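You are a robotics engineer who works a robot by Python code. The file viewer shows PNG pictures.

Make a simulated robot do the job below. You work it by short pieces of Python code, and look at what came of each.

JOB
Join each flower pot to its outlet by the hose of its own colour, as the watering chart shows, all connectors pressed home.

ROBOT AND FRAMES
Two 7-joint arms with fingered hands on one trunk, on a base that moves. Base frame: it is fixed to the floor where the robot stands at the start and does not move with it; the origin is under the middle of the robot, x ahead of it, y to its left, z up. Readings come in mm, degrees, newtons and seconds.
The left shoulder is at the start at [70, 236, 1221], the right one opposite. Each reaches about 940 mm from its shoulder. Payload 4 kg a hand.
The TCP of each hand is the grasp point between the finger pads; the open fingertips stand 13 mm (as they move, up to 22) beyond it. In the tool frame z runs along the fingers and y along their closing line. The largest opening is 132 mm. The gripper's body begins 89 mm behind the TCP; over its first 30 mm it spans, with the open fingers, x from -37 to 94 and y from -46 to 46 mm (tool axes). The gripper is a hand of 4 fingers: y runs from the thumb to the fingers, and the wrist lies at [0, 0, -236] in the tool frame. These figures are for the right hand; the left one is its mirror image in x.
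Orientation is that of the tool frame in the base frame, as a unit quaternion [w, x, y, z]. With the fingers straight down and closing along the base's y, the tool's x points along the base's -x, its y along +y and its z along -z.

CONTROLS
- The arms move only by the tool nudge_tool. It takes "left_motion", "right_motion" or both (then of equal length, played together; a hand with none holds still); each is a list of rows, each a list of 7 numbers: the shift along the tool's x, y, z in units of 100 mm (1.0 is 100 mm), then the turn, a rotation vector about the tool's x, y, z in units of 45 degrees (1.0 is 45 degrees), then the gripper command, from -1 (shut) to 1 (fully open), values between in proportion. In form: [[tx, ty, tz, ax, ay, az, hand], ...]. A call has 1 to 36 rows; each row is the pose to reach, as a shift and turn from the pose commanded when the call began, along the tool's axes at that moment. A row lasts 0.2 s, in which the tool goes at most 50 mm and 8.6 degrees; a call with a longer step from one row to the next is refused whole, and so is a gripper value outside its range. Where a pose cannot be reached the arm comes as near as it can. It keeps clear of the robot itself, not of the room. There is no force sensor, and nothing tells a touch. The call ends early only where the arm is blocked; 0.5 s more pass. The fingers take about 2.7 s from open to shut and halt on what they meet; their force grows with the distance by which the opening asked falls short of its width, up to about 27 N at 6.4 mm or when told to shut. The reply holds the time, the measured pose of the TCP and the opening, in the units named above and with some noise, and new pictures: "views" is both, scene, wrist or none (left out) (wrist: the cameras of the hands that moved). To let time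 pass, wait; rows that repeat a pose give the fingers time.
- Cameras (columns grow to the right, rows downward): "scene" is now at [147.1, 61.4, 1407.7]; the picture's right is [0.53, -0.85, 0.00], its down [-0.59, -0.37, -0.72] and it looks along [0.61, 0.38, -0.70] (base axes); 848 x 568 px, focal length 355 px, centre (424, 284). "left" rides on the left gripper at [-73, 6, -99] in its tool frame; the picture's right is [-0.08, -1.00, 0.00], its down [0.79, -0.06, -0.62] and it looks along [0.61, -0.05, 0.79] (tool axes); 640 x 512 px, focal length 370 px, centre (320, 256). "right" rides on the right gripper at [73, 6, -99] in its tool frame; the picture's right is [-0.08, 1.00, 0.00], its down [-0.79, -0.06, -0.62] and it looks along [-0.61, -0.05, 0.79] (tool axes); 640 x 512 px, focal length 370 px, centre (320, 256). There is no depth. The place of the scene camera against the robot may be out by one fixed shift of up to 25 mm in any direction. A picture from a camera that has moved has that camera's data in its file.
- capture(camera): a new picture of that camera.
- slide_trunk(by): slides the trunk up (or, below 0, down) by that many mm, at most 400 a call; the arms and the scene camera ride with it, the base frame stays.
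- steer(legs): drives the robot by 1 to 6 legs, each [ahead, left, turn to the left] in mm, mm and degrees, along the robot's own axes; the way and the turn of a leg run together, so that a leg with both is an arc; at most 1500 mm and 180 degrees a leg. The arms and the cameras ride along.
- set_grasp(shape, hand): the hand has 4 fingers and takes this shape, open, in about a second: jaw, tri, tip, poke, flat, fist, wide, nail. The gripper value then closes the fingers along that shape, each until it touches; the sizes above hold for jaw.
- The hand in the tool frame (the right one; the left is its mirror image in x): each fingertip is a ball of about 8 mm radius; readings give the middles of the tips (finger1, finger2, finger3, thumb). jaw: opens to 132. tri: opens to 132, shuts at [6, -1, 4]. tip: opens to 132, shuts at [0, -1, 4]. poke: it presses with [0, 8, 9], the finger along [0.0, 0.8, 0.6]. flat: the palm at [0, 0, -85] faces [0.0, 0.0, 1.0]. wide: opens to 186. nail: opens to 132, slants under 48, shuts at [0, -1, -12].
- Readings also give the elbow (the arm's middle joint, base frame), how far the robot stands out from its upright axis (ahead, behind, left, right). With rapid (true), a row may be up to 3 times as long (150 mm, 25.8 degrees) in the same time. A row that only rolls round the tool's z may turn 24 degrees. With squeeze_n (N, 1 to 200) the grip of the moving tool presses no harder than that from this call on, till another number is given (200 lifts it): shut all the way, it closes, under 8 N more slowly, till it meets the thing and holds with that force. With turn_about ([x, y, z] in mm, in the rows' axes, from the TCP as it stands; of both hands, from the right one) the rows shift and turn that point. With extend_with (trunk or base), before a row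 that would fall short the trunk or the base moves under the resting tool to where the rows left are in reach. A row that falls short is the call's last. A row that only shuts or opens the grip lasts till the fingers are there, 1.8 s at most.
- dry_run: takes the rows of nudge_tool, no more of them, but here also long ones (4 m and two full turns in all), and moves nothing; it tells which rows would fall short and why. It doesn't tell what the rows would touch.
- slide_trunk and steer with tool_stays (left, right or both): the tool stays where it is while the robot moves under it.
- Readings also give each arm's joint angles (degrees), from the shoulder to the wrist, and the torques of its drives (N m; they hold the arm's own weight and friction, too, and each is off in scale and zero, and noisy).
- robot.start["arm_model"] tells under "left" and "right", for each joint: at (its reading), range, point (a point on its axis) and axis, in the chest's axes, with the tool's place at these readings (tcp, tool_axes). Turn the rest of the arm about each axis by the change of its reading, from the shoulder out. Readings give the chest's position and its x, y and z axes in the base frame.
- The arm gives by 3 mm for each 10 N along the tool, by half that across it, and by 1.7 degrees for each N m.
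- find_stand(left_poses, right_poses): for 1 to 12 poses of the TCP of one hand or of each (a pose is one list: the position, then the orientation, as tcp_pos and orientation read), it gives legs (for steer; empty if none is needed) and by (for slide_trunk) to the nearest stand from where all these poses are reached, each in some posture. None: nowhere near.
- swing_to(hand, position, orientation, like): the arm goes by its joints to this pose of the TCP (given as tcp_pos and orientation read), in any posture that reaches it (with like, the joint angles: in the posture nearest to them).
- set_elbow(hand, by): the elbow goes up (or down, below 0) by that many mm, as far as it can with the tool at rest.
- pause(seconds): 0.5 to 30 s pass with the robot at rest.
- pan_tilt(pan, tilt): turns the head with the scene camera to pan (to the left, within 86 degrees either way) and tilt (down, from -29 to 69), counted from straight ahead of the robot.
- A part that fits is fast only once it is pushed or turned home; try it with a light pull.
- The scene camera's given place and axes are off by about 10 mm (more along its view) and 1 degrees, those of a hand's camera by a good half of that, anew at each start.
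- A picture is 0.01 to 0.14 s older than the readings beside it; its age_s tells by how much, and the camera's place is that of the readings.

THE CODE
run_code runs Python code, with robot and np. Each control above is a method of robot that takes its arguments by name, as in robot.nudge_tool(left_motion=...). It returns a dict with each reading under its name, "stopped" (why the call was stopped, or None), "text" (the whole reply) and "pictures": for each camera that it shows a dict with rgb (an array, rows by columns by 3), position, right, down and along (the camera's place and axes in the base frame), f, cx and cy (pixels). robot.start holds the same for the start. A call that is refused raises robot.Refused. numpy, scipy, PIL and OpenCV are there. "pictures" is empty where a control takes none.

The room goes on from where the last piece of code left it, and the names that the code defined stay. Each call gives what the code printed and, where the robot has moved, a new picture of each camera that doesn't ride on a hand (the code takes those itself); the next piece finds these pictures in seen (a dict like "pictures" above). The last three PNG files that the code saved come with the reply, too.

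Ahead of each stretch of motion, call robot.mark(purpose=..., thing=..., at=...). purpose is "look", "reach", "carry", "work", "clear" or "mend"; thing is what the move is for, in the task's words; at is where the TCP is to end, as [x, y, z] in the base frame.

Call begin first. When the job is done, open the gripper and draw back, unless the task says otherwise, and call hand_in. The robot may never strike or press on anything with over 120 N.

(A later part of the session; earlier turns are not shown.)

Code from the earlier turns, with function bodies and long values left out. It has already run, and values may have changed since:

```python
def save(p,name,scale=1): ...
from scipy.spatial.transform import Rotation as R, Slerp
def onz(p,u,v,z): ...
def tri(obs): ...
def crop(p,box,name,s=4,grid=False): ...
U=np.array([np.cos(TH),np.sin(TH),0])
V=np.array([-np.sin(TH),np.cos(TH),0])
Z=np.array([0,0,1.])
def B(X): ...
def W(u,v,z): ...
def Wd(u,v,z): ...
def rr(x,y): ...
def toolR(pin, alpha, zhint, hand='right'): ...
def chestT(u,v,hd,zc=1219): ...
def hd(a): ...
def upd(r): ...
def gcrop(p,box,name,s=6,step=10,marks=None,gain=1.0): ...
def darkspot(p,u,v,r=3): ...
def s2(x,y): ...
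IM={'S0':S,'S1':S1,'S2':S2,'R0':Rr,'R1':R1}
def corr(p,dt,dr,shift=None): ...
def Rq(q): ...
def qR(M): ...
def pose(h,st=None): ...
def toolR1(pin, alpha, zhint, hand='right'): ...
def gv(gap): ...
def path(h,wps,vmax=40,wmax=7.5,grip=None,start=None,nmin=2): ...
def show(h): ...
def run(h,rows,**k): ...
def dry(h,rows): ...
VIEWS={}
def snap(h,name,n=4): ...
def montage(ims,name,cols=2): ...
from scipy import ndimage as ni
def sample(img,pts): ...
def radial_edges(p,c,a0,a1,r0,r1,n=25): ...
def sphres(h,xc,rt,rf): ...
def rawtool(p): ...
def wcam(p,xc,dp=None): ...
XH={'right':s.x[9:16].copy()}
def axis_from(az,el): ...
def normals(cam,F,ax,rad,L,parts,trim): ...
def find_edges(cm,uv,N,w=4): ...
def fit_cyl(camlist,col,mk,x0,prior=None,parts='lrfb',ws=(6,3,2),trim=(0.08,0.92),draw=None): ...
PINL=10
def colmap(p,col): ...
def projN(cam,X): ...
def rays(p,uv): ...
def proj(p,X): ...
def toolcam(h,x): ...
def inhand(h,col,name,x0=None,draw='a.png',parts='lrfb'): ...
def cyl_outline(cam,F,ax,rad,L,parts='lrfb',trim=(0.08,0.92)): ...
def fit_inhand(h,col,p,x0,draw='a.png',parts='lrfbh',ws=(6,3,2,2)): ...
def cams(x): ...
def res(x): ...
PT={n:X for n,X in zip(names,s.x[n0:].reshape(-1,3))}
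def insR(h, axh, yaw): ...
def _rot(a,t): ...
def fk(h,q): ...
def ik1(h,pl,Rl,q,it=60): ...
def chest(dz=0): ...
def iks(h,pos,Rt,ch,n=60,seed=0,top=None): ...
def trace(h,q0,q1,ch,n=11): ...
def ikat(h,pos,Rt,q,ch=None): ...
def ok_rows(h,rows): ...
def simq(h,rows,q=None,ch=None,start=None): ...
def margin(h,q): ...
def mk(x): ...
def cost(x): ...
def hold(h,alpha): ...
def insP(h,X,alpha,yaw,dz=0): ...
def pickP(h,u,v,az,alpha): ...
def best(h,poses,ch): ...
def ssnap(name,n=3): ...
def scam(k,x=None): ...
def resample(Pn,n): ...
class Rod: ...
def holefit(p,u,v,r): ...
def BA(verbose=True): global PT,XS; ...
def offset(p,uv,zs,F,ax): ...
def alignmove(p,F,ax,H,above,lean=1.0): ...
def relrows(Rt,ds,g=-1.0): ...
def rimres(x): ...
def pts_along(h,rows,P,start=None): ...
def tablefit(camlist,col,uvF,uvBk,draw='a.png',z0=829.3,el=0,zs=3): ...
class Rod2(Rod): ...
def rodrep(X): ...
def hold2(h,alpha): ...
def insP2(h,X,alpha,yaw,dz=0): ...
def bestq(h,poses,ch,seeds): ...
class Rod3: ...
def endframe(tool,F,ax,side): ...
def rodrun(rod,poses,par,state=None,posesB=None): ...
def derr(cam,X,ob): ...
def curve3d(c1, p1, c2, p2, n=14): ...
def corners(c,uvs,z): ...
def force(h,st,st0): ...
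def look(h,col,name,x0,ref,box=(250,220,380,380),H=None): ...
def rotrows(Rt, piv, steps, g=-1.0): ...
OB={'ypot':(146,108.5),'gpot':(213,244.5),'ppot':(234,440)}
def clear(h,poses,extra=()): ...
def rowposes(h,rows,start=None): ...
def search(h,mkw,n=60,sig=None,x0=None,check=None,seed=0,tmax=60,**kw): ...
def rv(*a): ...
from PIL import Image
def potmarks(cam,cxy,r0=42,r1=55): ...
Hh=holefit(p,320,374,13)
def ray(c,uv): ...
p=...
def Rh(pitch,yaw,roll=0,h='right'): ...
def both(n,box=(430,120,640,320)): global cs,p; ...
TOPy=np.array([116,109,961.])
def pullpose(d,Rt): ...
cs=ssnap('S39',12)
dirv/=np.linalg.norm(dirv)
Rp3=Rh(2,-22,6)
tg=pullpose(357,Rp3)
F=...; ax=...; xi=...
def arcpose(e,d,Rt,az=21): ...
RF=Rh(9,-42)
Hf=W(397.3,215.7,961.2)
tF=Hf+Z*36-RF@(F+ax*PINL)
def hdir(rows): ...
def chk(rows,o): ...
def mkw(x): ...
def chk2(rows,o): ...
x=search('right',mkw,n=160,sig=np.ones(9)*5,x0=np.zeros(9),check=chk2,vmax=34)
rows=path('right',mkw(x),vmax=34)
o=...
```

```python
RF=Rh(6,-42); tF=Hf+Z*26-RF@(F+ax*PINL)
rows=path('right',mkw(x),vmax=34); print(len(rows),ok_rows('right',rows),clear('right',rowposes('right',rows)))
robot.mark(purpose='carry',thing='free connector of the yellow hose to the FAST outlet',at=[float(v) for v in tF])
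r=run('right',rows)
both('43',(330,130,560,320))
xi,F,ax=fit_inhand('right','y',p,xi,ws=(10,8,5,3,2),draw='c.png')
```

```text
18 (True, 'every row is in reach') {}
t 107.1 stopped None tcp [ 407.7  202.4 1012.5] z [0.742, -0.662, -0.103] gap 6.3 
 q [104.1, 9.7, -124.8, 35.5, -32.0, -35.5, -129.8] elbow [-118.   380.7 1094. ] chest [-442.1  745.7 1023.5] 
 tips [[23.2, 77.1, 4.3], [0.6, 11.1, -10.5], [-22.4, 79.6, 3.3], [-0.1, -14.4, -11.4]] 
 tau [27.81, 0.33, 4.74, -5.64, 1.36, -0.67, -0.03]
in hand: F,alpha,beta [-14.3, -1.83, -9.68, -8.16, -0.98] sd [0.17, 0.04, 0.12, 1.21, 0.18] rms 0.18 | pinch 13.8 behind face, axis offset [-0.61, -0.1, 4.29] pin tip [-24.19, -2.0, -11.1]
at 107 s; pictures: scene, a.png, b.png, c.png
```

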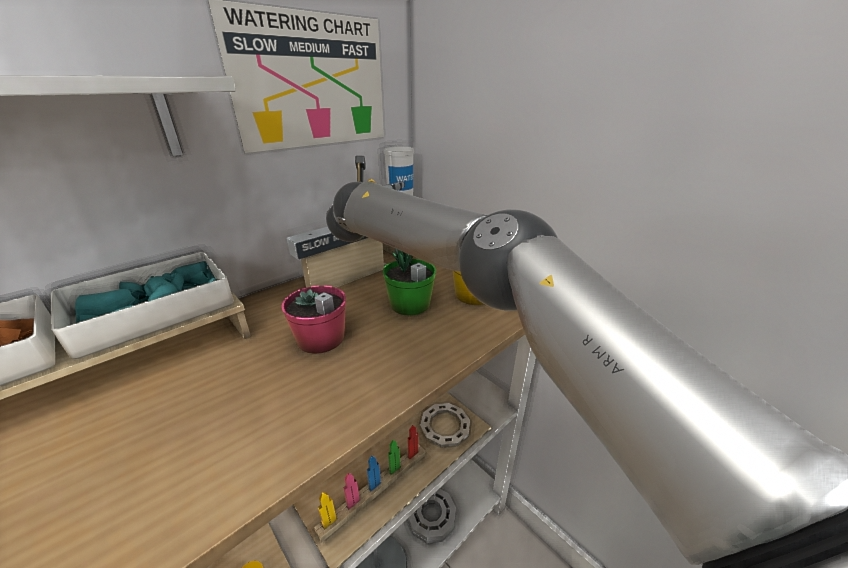

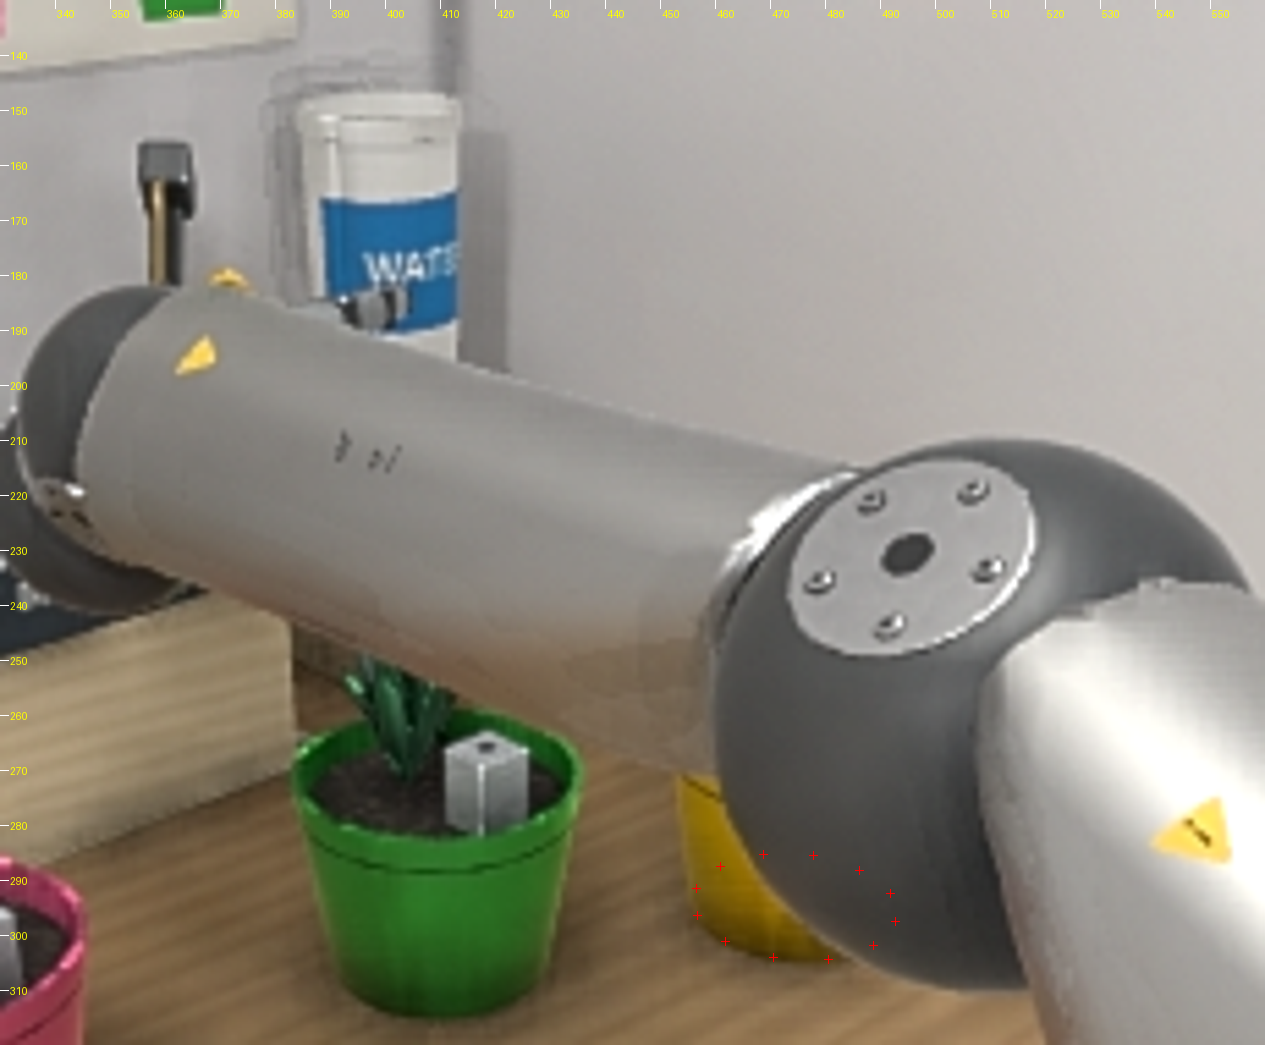

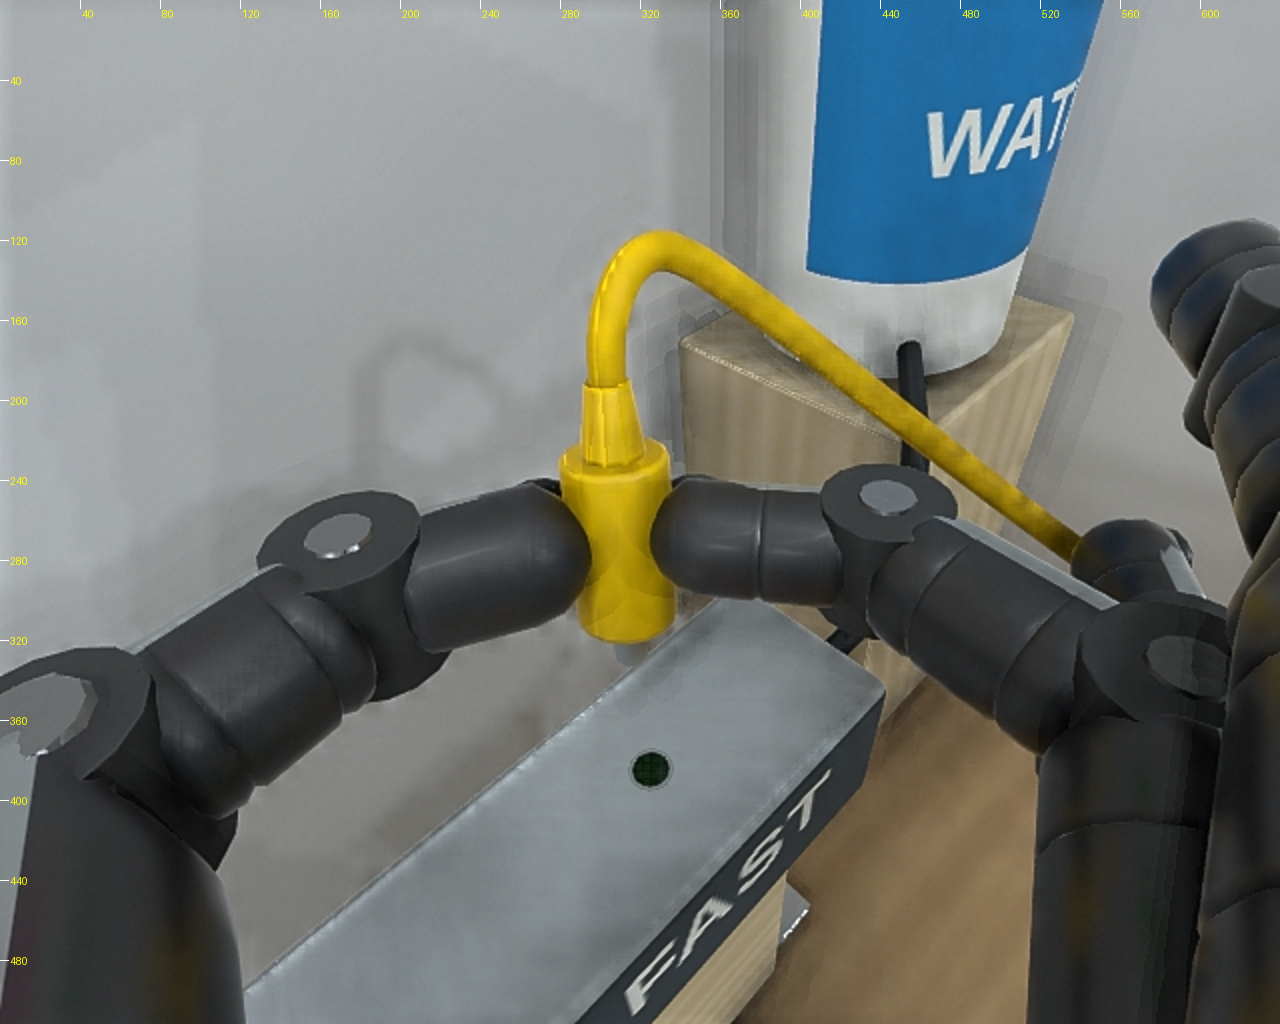

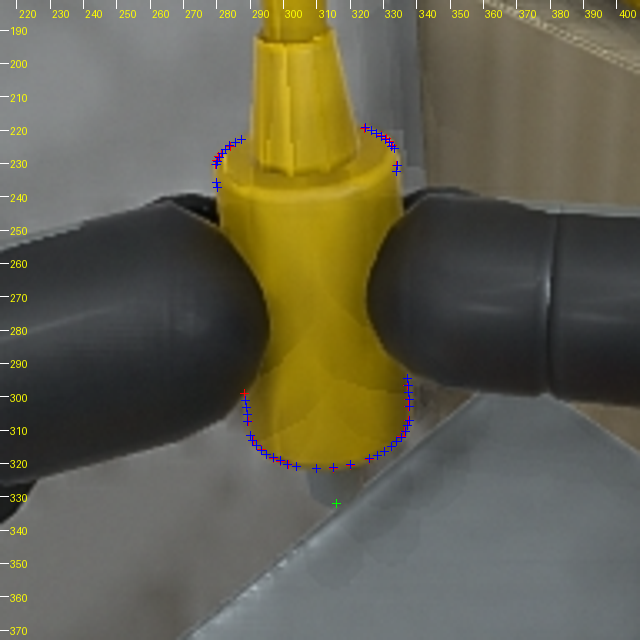

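```python
from scipy.optimize import least_squares
def holecircle(p,uv,r0,rad=3.15,z=None):
    # dark-disc edge points -> horizontal circle; returns centre at free depth (given radius) and radius at height z
    g=p['rgb'].astype(float).mean(2); c=wcam(p,XH[p['hand']]); E=[]
    for a in np.linspace(0,2*np.pi,48,endpoint=False):
        ts=np.arange(r0*.4,r0*1.7,.2); d=np.array([np.cos(a),np.sin(a)])
        v=ni.map_coordinates(g,[uv[1]+d[1]*ts-.5,uv[0]+d[0]*ts-.5],order=1); lo=v[:4].mean(); hi=v[-4:].mean()
        if hi-lo<30: continue
        k=np.argmax(v>(lo+hi)/2); t_=ts[k-1]+.2*((lo+hi)/2-v[k-1])/(v[k]-v[k-1]); E.append(np.array(uv[:2])+d*t_)
    P_=np.array([onz(c,*e,z) for e in E]); s=least_squares(lambda x:np.linalg.norm(P_[:,:2]-x[:2],axis=1)-x[2],[*P_[:,:2].mean(0),3.],loss='soft_l1',f_scale=.05)
    C=np.r_[s.x[:2],z]; Cf=c['position']+(C-c['position'])*rad/s.x[2]
    print('n',len(E),'rms',round(float(np.std(s.fun)),3),'radius at z %.3f'%s.x[2],B(C),'| free depth',B(Cf)); return C,Cf,s.x[2]
p=snap('right','R43',4); p['tool']=rawtool(p)
for n,uv in [('R35',(320,374)),('R43',(325,384.5))]:
    q=VIEWS[n]; Hh=holefit(q,*uv,14); holecircle(q,Hh,np.sqrt(Hh[2]/np.pi),z=961.2)
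H,tip=offset(p,Hh[:2],961.2,F,ax)
print([k for k in VIEWS])
```

```text
Traceback (most recent call last):
  File "code109", line 15, in <module>
    q=VIEWS[n]; Hh=holefit(q,*uv,14); holecircle(q,Hh,np.sqrt(Hh[2]/np.pi),z=961.2)
                                      ~~~~~~~~~~^^^^^^^^^^^^^^^^^^^^^^^^^^^^^^^^^^^
  File "code109", line 10, in holecircle
    P_=np.array([onz(c,*e,z) for e in E]); s=least_squares(lambda x:np.linalg.norm(P_[:,:2]-x[:2],axis=1)-x[2],[*P_[:,:2].mean(0),3.],loss='soft_l1',f_scale=.05)
                 ~~~^^^^^^^^
  File "code2", line 9, in onz
    o,d=ray(p,u,v); return o+d*(z-o[2])/d[2]
        ~~~^^^^^^^
TypeError: ray() takes 2 positional arguments but 3 were given
at 107 s; pictures: none, as the robot has not moved
```

```python
def ray(p,u,v):
    d=np.array(p['along'])+np.array(p['right'])*(u-p['cx'])/p['f']+np.array(p['down'])*(v-p['cy'])/p['f']
    return np.array(p['position'],float),d/np.linalg.norm(d)
for n,uv in [('R35',(320,374)),('R43',(325,384.5))]:
    q=VIEWS[n]; Hh=holefit(q,*uv,14); holecircle(q,Hh,np.sqrt(Hh[2]/np.pi),z=961.2)
H,tip=offset(p,Hh[:2],961.2,F,ax)
print([k for k in VIEWS])
```

```text
n 48 rms 0.05 radius at z 3.281 [397.4 215.6 961.2] | free depth [395.2 217.  966.5]
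n 48 rms 0.057 radius at z 3.266 [396.6 214.9 961.2] | free depth [394.7 216.2 965.6]
hole [396.6 215.  961.2] | hole-tip fwd -3.10 left -0.77 down 27.75 | pin lean fwd -13.9 left 1.1 deg
['R0', 'R1', 'R2', 'R1t', 'R3', 'R4', 'R5', 'R6', 'R7', 'R8', 'R9', 'R10', 'R11', 'R12', 'R13', 'R14', 'R15', 'R16', 'R17', 'R18', 'R19', 'R20', 'L20', 'R21', 'R22', 'R23', 'R24', 'R25', 'R26', 'R27', 'R28', 'R29', 'R30', 'R31', 'R32', 'R33', 'R34', 'R35', 'R36', 'L36', 'R37', 'R38', 'R39', 'R40', 'R41', 'R42', 'R43']
at 107 s; pictures: none, as the robot has not moved
```

```python
for n in ['R17','R18','R19','R20','R21','R22','R23','R24','R25','R26','R34','R37','R41']:
    q=VIEWS[n]; c=wcam(q,XH['right'])
    for k in ['ysock','fast','med','gsock']:
        try:
            uv=proj(c,PT[k]); d=(PT[k]-c['position'])@c['along']
            if d<0 or not(20<uv[0]<620 and 20<uv[1]<490): continue
            r0=370*3.2/d; Hh=holefit(q,*uv,int(r0*1.7+2)); 
            if abs(np.sqrt(Hh[2]/np.pi)/r0-.9)>.35: continue
            print(n,k,round(d),np.round(uv),end=' '); holecircle(q,Hh,np.sqrt(Hh[2]/np.pi),z=PT[k][2])
        except Exception as e: pass
obs=[]
for n,uv,r_ in [('R35',(320,374),14),('R43',(325,384.5),14),('R34',(84,127),7),('R37',(144,208),7),('R39',(250.5,153),4),('R40',(256,171),4)]:
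    q=VIEWS[n]; Hh=holefit(q,*uv,r_); obs.append((wcam(q,XH['right']),Hh[0],Hh[1]))
X,e=tri(obs); print(B(X),np.round(e,1))
X,e=tri(obs[:4]); print(B(X),np.round(e,1))
```

```text
R18 ysock 105 [ 52. 478.] R19 ysock 292 [546. 356.] R19 fast 420 [277. 197.] n 48 rms 0.149 radius at z 3.212 [394.6 215.6 961.2] | free depth [388.  217.6 965.8]
R19 med 398 [214. 220.] n 48 rms 0.153 radius at z 3.222 [394.3 290.2 961.3] | free depth [386.7 290.9 966.5]
R19 gsock 296 [355. 370.] n 5 rms 0.023 radius at z 8.221 [191.5 252.9 926. ] | free depth [ 106.4  295.2 1093.9]
R20 ysock 292 [547. 356.] R20 fast 420 [277. 196.] n 48 rms 0.158 radius at z 3.233 [394.5 215.4 961.2] | free depth [385.8 218.1 967.3]
R20 med 398 [214. 220.] n 48 rms 0.143 radius at z 3.216 [394.2 290.1 961.3] | free depth [387.3 290.7 966.1]
R21 fast 472 [454. 171.] n 16 rms 0.107 radius at z 3.338 [392.1 216.8 961.2] | free depth [369.4 227.8 975. ]
R21 med 469 [397. 179.] n 23 rms 0.112 radius at z 3.427 [391.6 291.1 961.3] | free depth [359.  300.9 981.1]
R21 gsock 336 [506. 322.] R22 fast 472 [454. 171.] n 14 rms 0.096 radius at z 3.045 [391.8 216.8 961.2] | free depth [405.7 210.1 952.7]
R22 med 469 [397. 179.] n 27 rms 0.134 radius at z 3.464 [391.5 290.8 961.3] | free depth [355.1 301.8 983.5]
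R22 gsock 336 [506. 322.] R24 ysock 128 [322. 394.] n 48 rms 0.06 radius at z 3.298 [116.1 110.3 925.5] | free depth [113.9 111.8 931. ]
R25 ysock 113 [319. 359.] n 46 rms 0.213 radius at z 3.230 [117.3 110.5 925.5] | free depth [116.1 111.3 928. ]
R26 ysock 117 [315. 315.] n 8 rms 0.386 radius at z 2.502 [113.3 110.7 925.5] | free depth [127.5  99.9 900.9]
R34 fast 319 [ 85. 127.] n 48 rms 0.149 radius at z 3.317 [395.6 215.8 961.2] | free depth [378.1 213.6 970.4]
R34 med 348 [ 98. 210.] n 48 rms 0.17 radius at z 3.323 [395.3 290.7 961.3] | free depth [377.3 284.5 970.8]
R34 gsock 264 [309. 206.] n 40 rms 0.422 radius at z 2.099 [181.8 244.9 926. ] | free depth [248.6 281.5 816.9]
R37 ysock 303 [470. 337.] n 7 rms 0.023 radius at z 3.263 [116.4 108.7 925.5] | free depth [117.7 112.4 936.4]
R37 fast 331 [146. 210.] n 48 rms 0.048 radius at z 3.275 [396.3 215.6 961.2] | free depth [387.1 215.5 971.8]
R37 med 314 [ 77. 269.] n 48 rms 0.044 radius at z 3.286 [395.9 290.6 961.3] | free depth [385.9 287.4 972.7]
R37 gsock 292 [297. 409.] n 48 rms 0.039 radius at z 3.357 [183.  245.7 926. ] | free depth [181.2 243.8 945.4]
R41 ysock 387 [392. 447.] n 1 rms 0.0 radius at z 1.870 [116.6 105.1 925.5] | free depth [229.4  70.8 646.7]
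R41 fast 569 [250. 287.] R41 gsock 425 [258. 434.] n 48 rms 0.053 radius at z 3.248 [181.4 245.8 926. ] | free depth [174.5 243.1 938.3]
[397.5 215.5 959.1] [0.8 1.1 1.1 0.5 1.3 1.1]
[397.  215.5 960.7] [0.6 0.7 0.6 0.2]
at 107 s; pictures: none, as the robot has not moved
```

```python
t,Rt=p['tool']; cen=t+Rt@(F+ax*8.0); d=H+Z*5.2-cen; print(np.round([d@U,d@V,d[2]],2))
robot.mark(purpose='carry',thing='free connector of the yellow hose to the FAST outlet',at=[float(v) for v in t+d])
r=run('right',relrows(Rt,[d*.2,d*.55,d*.87,d]))
p,xi,F,ax=look('right','y','R44',xi,'R43',H=H)
c=wcam(p,XH['right']); print(proj(c,H))
```

```text
[ -3.2   1.8 -24.5]
t 108.9 stopped None tcp [405.3 205.2 987.4] z [0.741, -0.664, -0.102] gap 6.3 
 q [102.8, 10.4, -125.6, 37.7, -31.1, -37.6, -128.3] elbow [-114.5  376.  1084.9] chest [-442.   745.8 1023.5] 
 tips [[23.2, 77.1, 4.3], [0.6, 11.1, -10.5], [-22.4, 79.6, 3.3], [-0.1, -14.4, -11.4]] 
 tau [26.76, 0.62, 4.44, -5.84, 1.41, -0.58, -0.11]
in hand: F,alpha,beta [-14.29, -1.87, -9.36, -6.48, -1.12] sd [0.19, 0.04, 0.12, 1.12, 0.17] rms 0.16 | pinch 13.9 behind face, axis offset [-0.48, -0.09, 4.21] pin tip [-24.22, -2.06, -10.49]
force fwd -2.5 left -0.4 up 0.7 | lean fwd -12.3 left 1.2 | face above top 12.8, fwd 2.7 left 0.5
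[319.1 337.6]
at 109 s; pictures: scene, b.png, a.png
```

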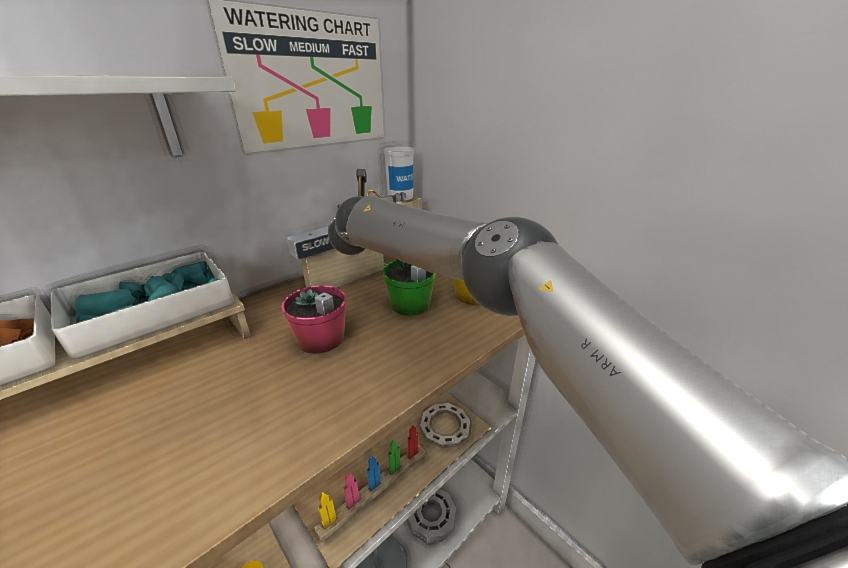

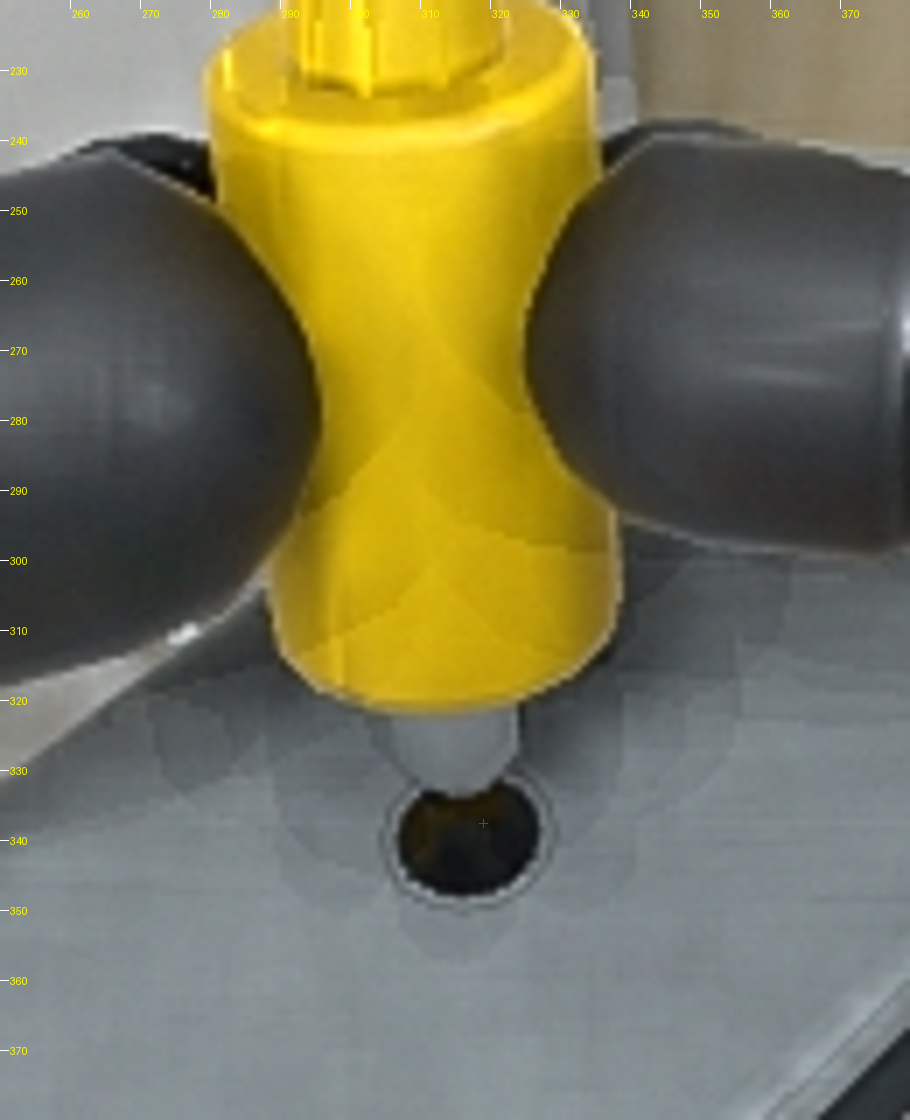

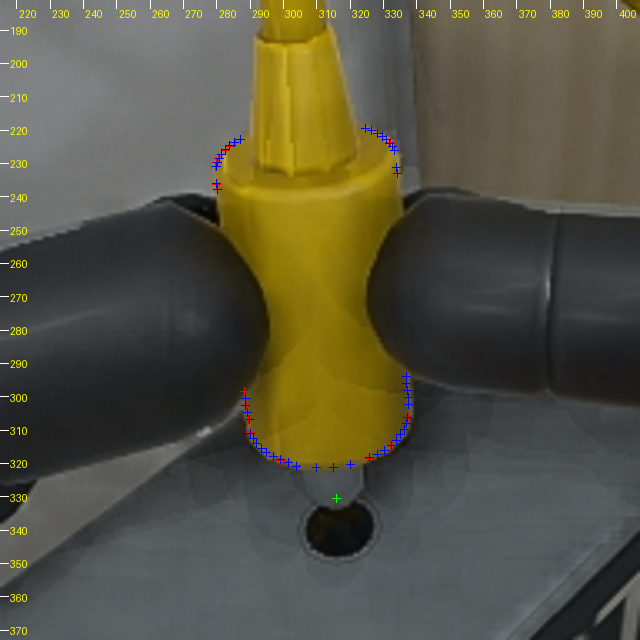

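```python
H,tip=offset(p,(316.9,338.9),961.2,F,ax)
t,Rt=p['tool']; cen=t+Rt@(F+ax*8.0); print(proj(c,cen))
o_,d_=ray(c,315.7,325.5); cen=o_+d_*((cen-o_)@d_)
f=Rt[:,2]*[1,1,0]; f/=np.linalg.norm(f); l=np.cross(Z,f); e=H-cen; print(e@f,e@l,e[2])
dl=e*[1,1,0]; dz=e[2]-1.6
pin=t+Rt@(F-ax*14); back=(pin+dl-H)*[1,1,0]; print('pinch ahead of hole',back@f,back@l)
piv=F-ax*14
steps=[(dl+Z*dz*.3,(0,0,0)),(dl+Z*dz*.75,(0,0,0)),(dl+Z*dz,(0,0,0)),(dl+Z*(dz-.3)-back*.35,l*1.0),(dl+Z*(dz-.3)-back*.75,l*2.2),(dl+Z*(dz-.3)-back*1.1,l*3.0)]
robot.mark(purpose='work',thing='yellow connector into the FAST outlet',at=[float(v) for v in t+steps[-1][0]])
r=run('right',rotrows(Rt,piv,steps))
p,xi,F,ax=look('right','y','R45',[-14.3,-1.8,-6,6,-1],'R44',H=H)
```

```text
hole [396.7 215.8 961.2] | hole-tip fwd -0.99 left -0.03 down 3.07 | pin lean fwd -12.3 left 1.2 deg
[315.5 325.7]
-1.4663852107162634 0.08387885390873157 -5.051172161907516
pinch ahead of hole 4.657467058663327 -0.37239125944204504
t 110.4 stopped None tcp [401.5 207.4 980.7] z [0.736, -0.66, -0.149] gap 5.4 
 q [103.2, 10.9, -124.1, 38.6, -33.4, -36.4, -128.1] elbow [-117.8  370.1 1086.6] chest [-442.   745.6 1023.5] 
 tips [[23.2, 77.1, 4.3], [0.4, 10.2, -11.0], [-22.9, 79.0, 3.2], [-0.4, -15.6, -11.5]] 
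 tau [24.91, -0.37, 4.71, -3.99, 0.7, 0.02, -0.12]
in hand: F,alpha,beta [-13.97, -2.26, -6.47, -0.21, -1.9] sd [0.28, 0.05, 0.18, 1.12, 0.18] rms 0.3 | pinch 14.0 behind face, axis offset [-0.01, -0.3, 5.58] pin tip [-23.96, -2.59, -6.51]
force fwd 5.6 left 0.6 up 2.6 | lean fwd -8.7 left 2.0 | face above top 6.8, fwd 1.6 left -0.4
at 110 s; pictures: scene, b.png, a.png
```

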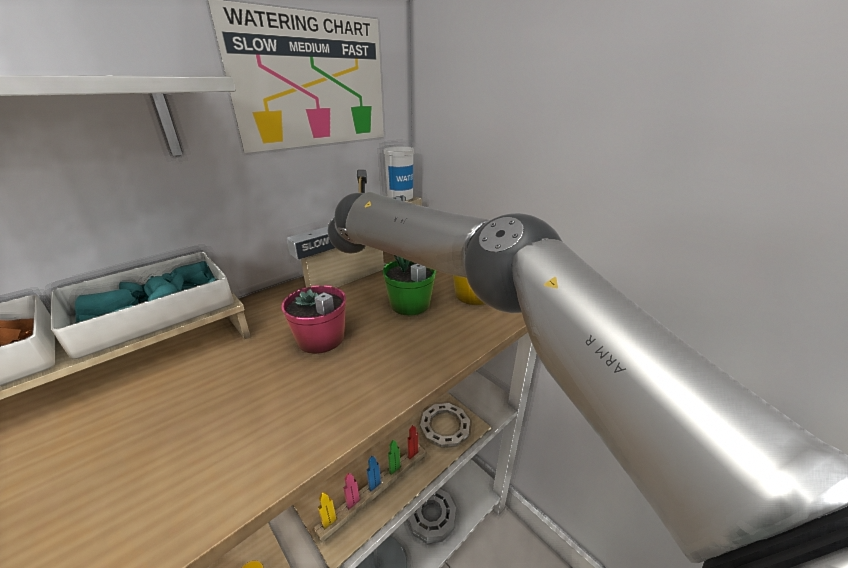

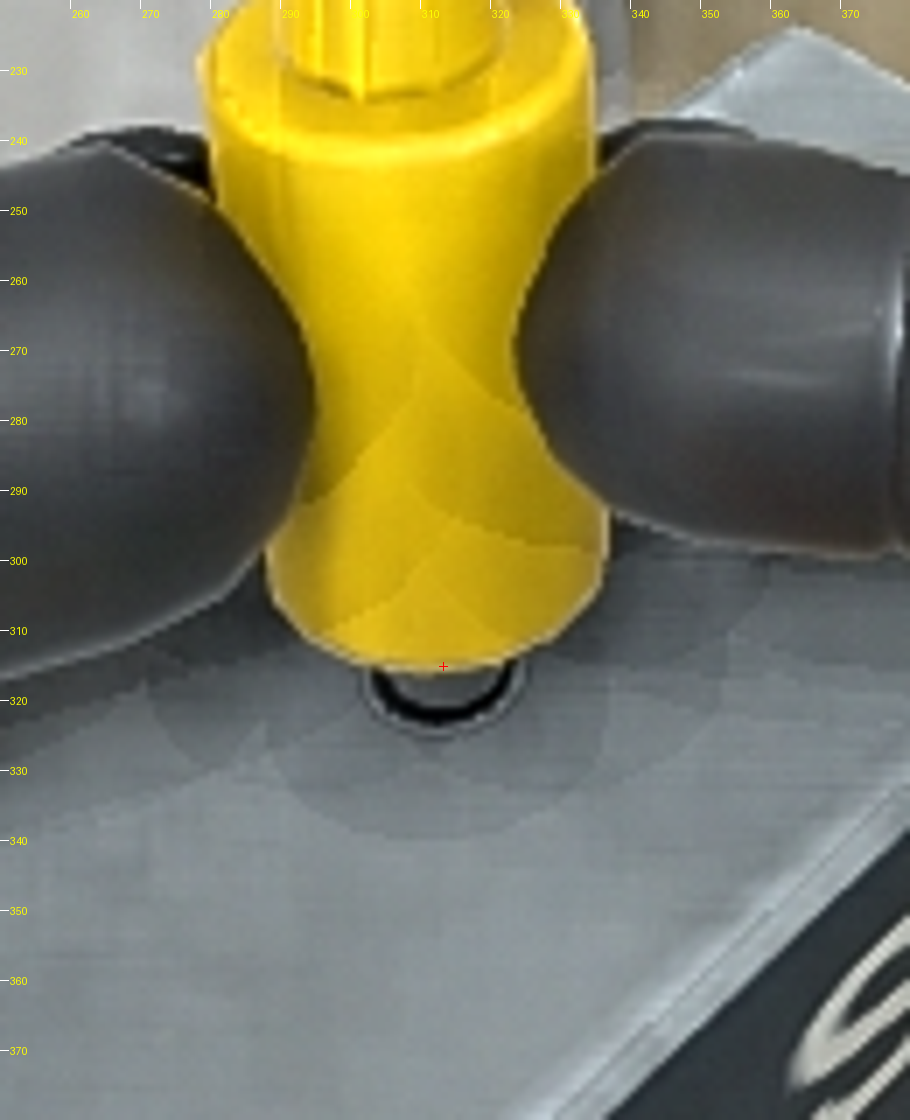

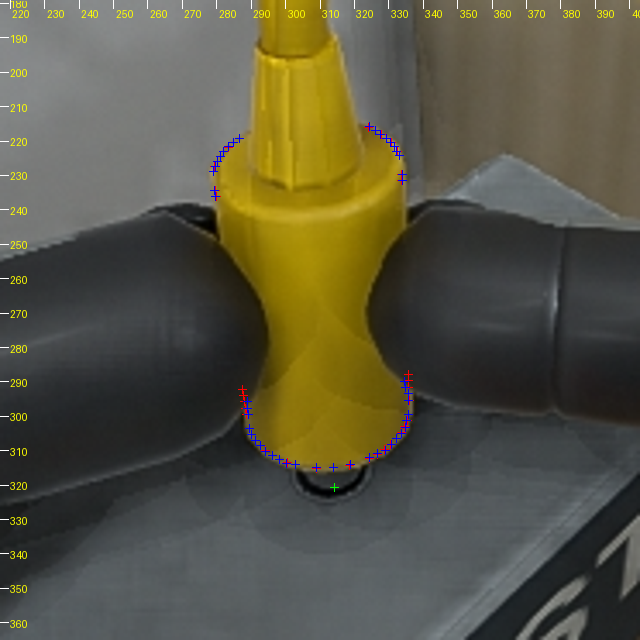

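```python
t,Rt=p['tool']; piv=F+ax*8.0
w=-l*4.2-f*1.5
print('check lean after',(lambda a:(np.degrees(a@f),np.degrees(a@l)))(R.from_rotvec(np.radians(w)).as_matrix()@Rt@ax))
steps=[(f*.3,w*.4),(f*.6-Z*.5,w*.8),(f*.6-Z*2,w),(f*.4-Z*4.5,w),(f*.2-Z*7,w),(f*.1-Z*9,w)]
r=run('right',rotrows(Rt,piv,steps))
p,xi,F,ax=look('right','y','R46',[-14,-2,-6.5,0,-1],'R44',H=H)
```

```text
check lean after (np.float64(-4.567030641093024), np.float64(0.5328906023819306))
t 112.1 stopped None tcp [400.8 209.9 975.6] z [0.744, -0.665, -0.073] gap 3.8 
 q [102.7, 11.8, -125.9, 41.7, -30.0, -41.5, -128.7] elbow [-120.6  365.  1076.6] chest [-442.4  745.4 1020.3] 
 tips [[23.2, 77.1, 4.3], [0.0, 10.9, -9.5], [-22.9, 79.0, 3.2], [-0.5, -14.5, -11.0]] 
 tau [20.95, 1.22, 4.35, -3.27, -0.01, 0.49, -0.04]
in hand: F,alpha,beta [-13.14, -2.11, -5.51, 1.47, -2.24] sd [0.28, 0.05, 0.19, 1.07, 0.18] rms 0.31 | pinch 13.3 behind face, axis offset [0.16, -0.09, 6.14] pin tip [-23.12, -2.5, -5.26]
force fwd 4.6 left 1.7 up 6.6 | lean fwd -2.8 left 1.1 | face above top 1.8, fwd 0.3 left 0.4
at 112 s; pictures: scene, b.png, a.png
```

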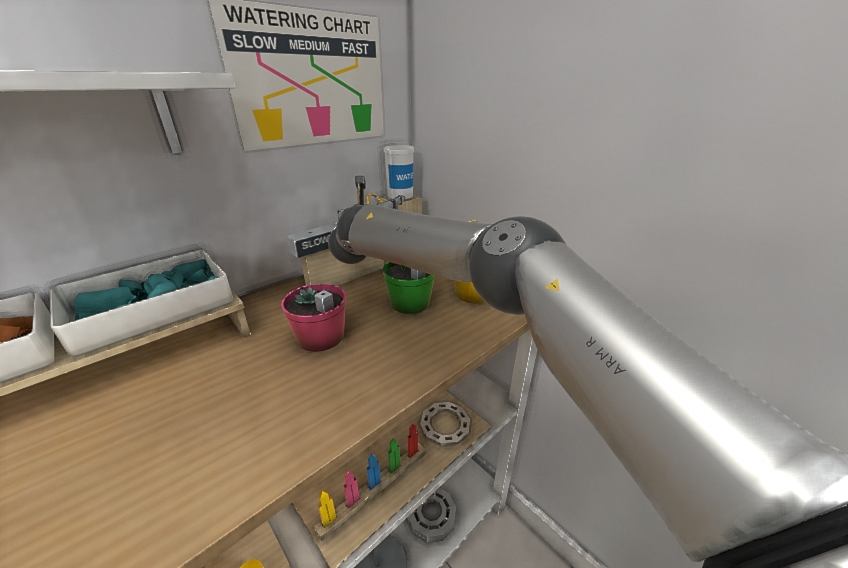

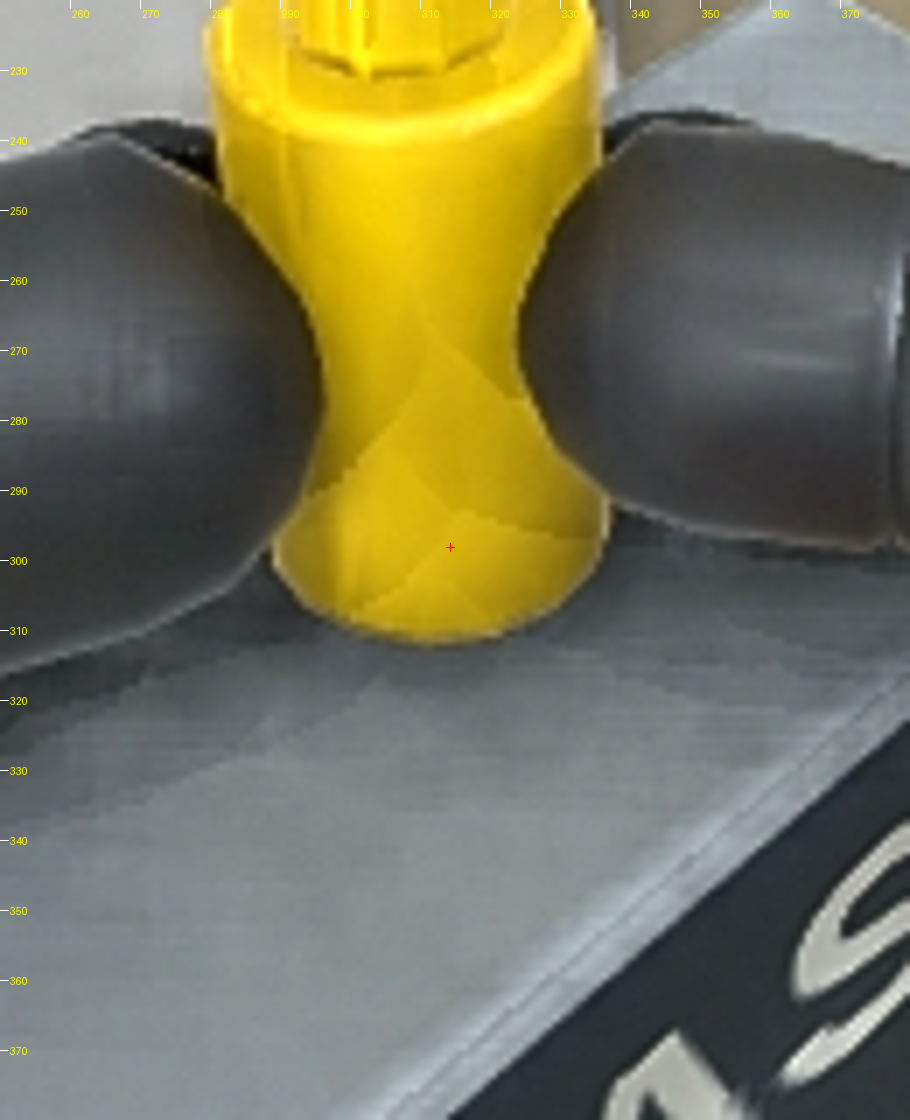

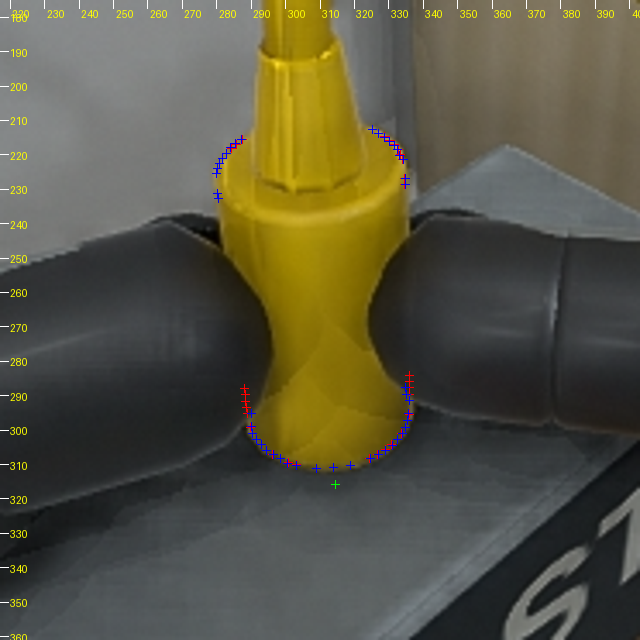

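```python
t,Rt=p['tool']
r=run('right',relrows(Rt,[f*1.2-Z*.5,f*2-Z*2.5,f*2-Z*4.8,f*2-Z*6.8]))
p,xi,F,ax=look('right','y','R47',[-13,-2,-6,1,-2],'R44',H=H)
```

```text
t 113.0 stopped None tcp [401.6 209.8 974.1] z [0.742, -0.667, -0.071] gap 4.5 
 q [102.1, 11.5, -126.1, 40.9, -29.4, -41.4, -128.8] elbow [-116.5  371.4 1076.5] chest [-443.2  746.5 1019.7] 
 tips [[23.2, 77.1, 4.3], [0.0, 10.9, -9.5], [-22.9, 79.0, 3.2], [0.4, -13.2, -11.6]] 
 tau [14.29, 0.85, 2.71, -2.0, -0.92, 1.71, -0.05]
in hand: F,alpha,beta [-12.56, -1.89, -5.91, 1.33, -1.97] sd [0.27, 0.05, 0.18, 1.04, 0.18] rms 0.31 | pinch 12.7 behind face, axis offset [0.13, 0.04, 5.79] pin tip [-22.55, -2.24, -5.68]
force fwd 1.4 left 1.2 up 13.4 | lean fwd -2.7 left 0.9 | face above top 0.6, fwd 0.7 left 0.6
at 113 s; pictures: scene, b.png, a.png
```

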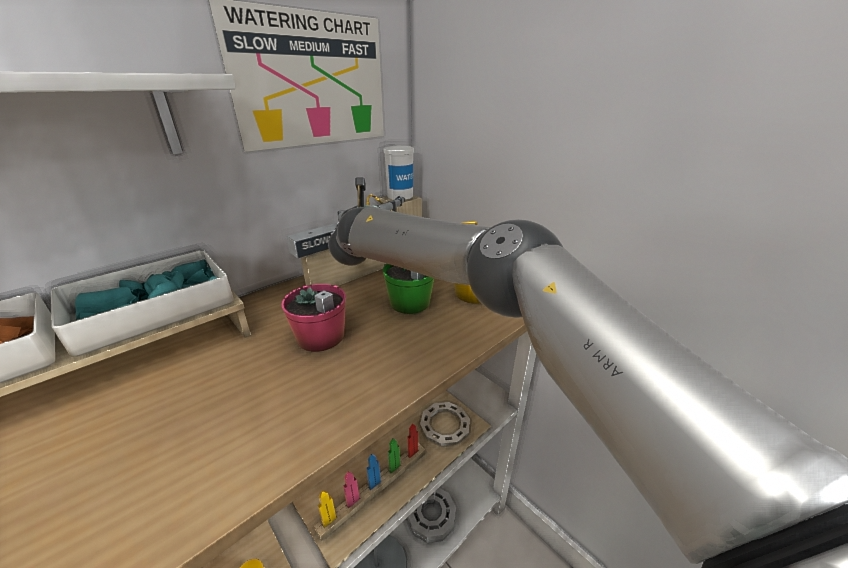

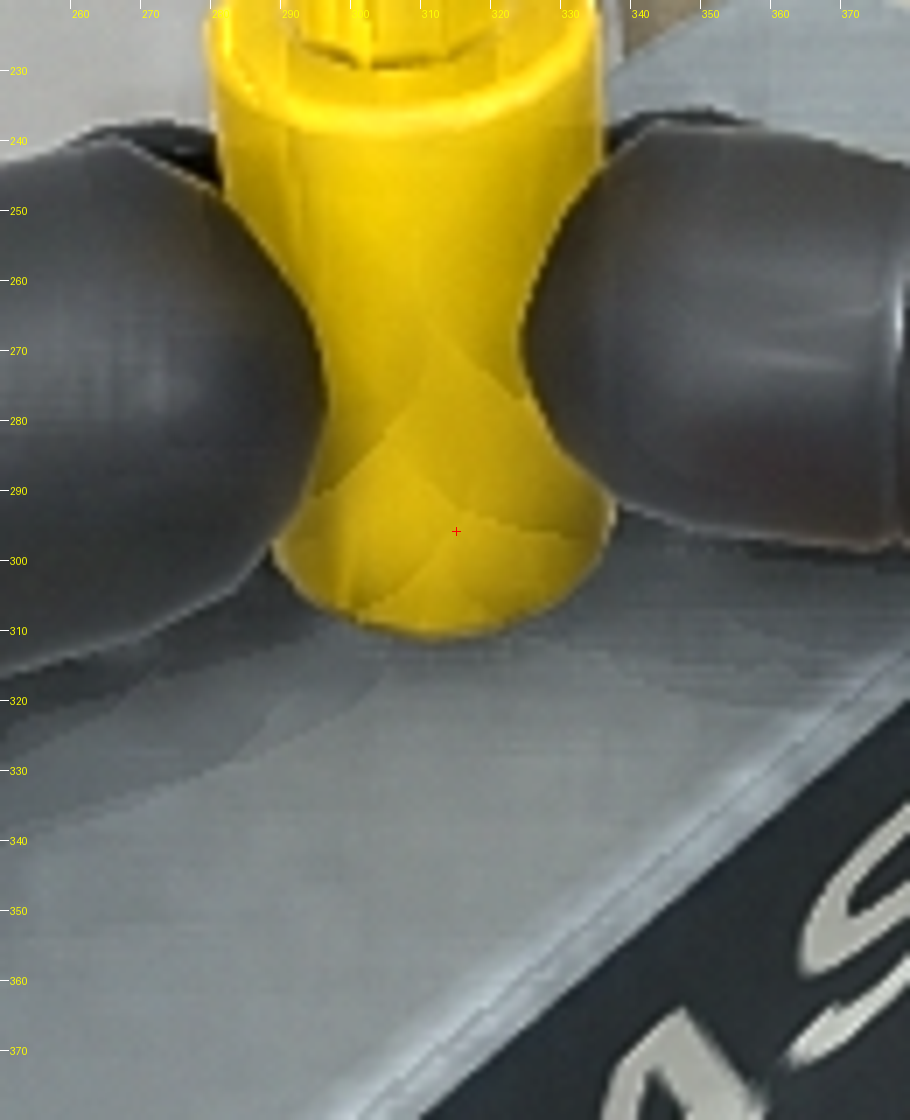

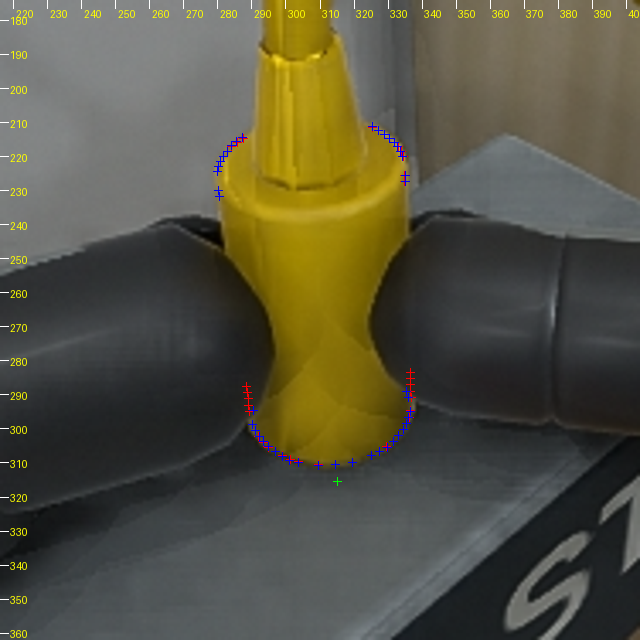

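```python
def edgeline(p,a,b,w=5,n=40,sign=0):
    g=p['rgb'].astype(float).mean(2); a=np.array(a,float); b=np.array(b,float); d=(b-a)/np.linalg.norm(b-a); nn=np.array([-d[1],d[0]]); ts=np.arange(-w,w+.01,.25); P_=[]
    for s_ in np.linspace(0,1,n):
        q=a+(b-a)*s_; v=np.mean([ni.map_coordinates(g,[(q+d*k)[1]+nn[1]*ts-.5,(q+d*k)[0]+nn[0]*ts-.5],order=1) for k in(-1,0,1)],axis=0)
        gr=np.gradient(ni.gaussian_filter1d(v,2)); gr=np.abs(gr) if sign==0 else gr*sign; k=np.argmax(gr); sl=slice(max(0,k-4),k+5); ww=np.clip(gr[sl],0,None)**2; P_.append(q+nn*(ts[sl]@ww)/ww.sum())
    return np.array(P_)
im=Image.new('RGB',(1600,900))
for i,n in enumerate(['R44','R47']): im.paste(gcrop(VIEWS[n],(220,190,480,490),None,3,step=20,gain=1.4),(800*i,0))
im.save('a.png')
```

```text
at 113 s; pictures: a.png
```

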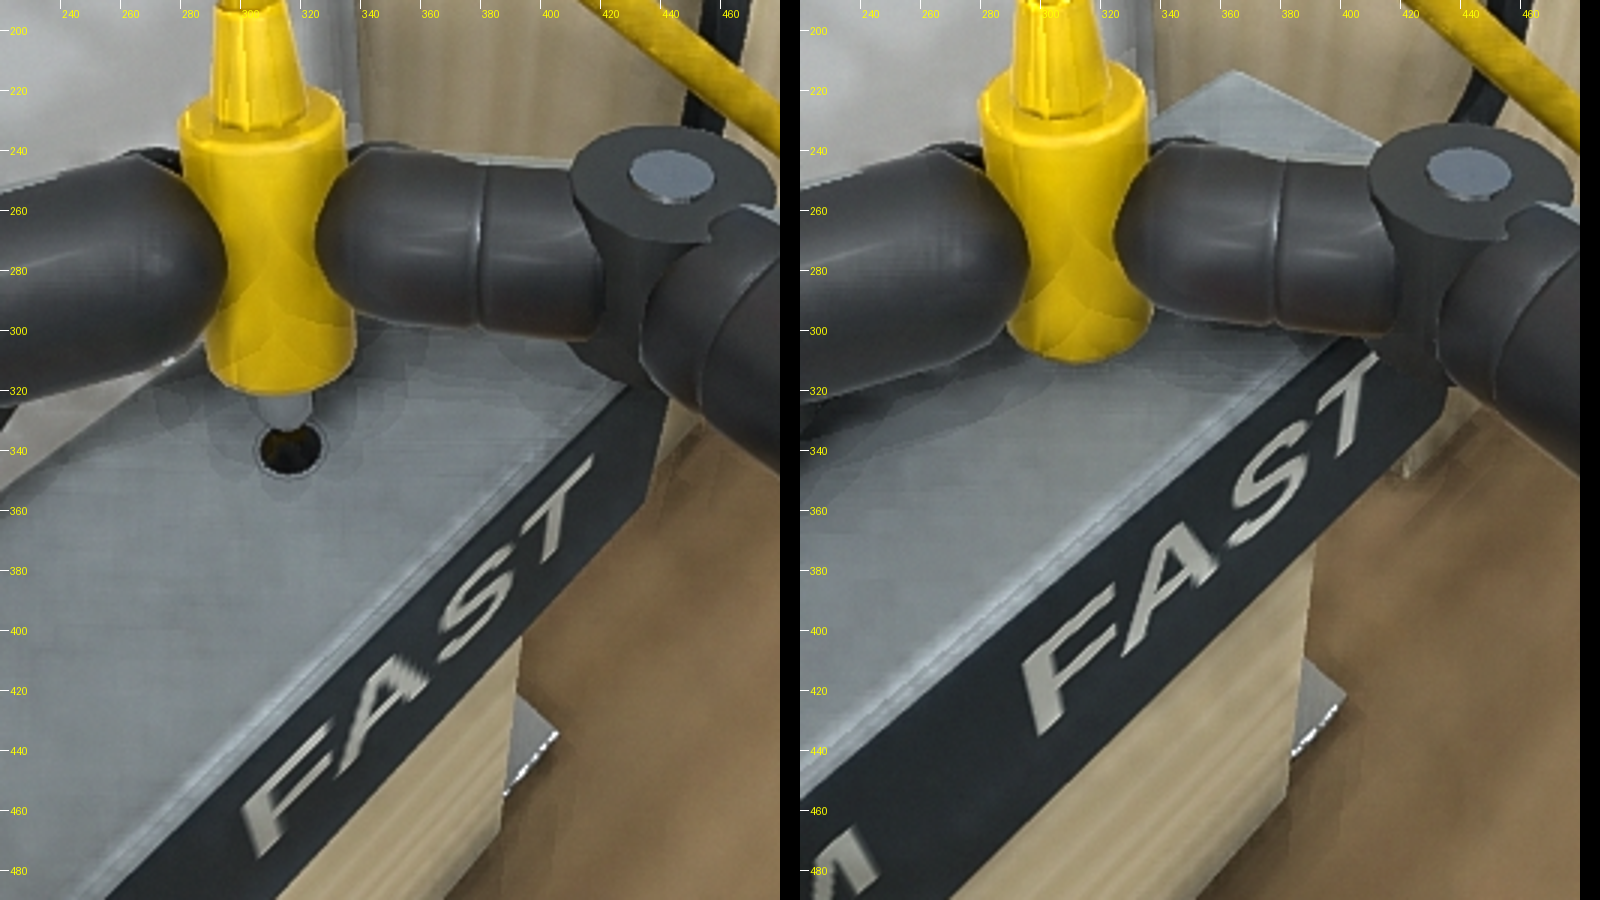

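```python
def dists(p,uv,lines,z):
    c=wcam(p,XH[p['hand']]); X=B(onz(c,uv[0],uv[1],z))[:2]; out=[]
    for a,b in lines:
        E=np.array([B(onz(c,*e,z))[:2] for e in edgeline(p,a,b,w=4)]); m=E.mean(0); u_,s_,vt=np.linalg.svd(E-m); n=vt[1]*np.sign(vt[1][np.argmax(abs(vt[1]))]); out.append((round(float((X-m)@n),2),np.round(n,2).tolist(),round(float(s_[1]/6.3),2)))
    return out
print(dists(VIEWS['R43'],(325.2,384.4),[((275,497),(432,356)),((150,470),(290,356)),((385,302),(435,341))],961.2), Hh)
print(dists(VIEWS['R44'],(316.9,338.9),[((265,480),(425,323))],961.2))
c=wcam(p,XH['right']); t,Rt=p['tool']; uvF=proj(dict(toolcam('right',XH['right'])),F); print(uvF)
print(dists(p,uvF,[((230,448),(395,308)),((340,227),(360,214)),((370,216),(408,236))],961.2))
```

```text
[(17.84, [1.0, -0.08], 0.48), (-17.44, [1.0, 0.01], 0.06), (43.52, [0.02, 1.0], 0.34)] (255.95295067527894, 171.26801967116853, 8.758598521375761)
[(20.35, [1.0, 0.01], 0.01)]
[313.1 293.1]
[(21.0, [1.0, 0.01], 0.01), (-18.0, [1.0, -0.02], 0.12), (42.02, [-0.01, 1.0], 0.04)]
at 113 s; pictures: none, as the robot has not moved
```

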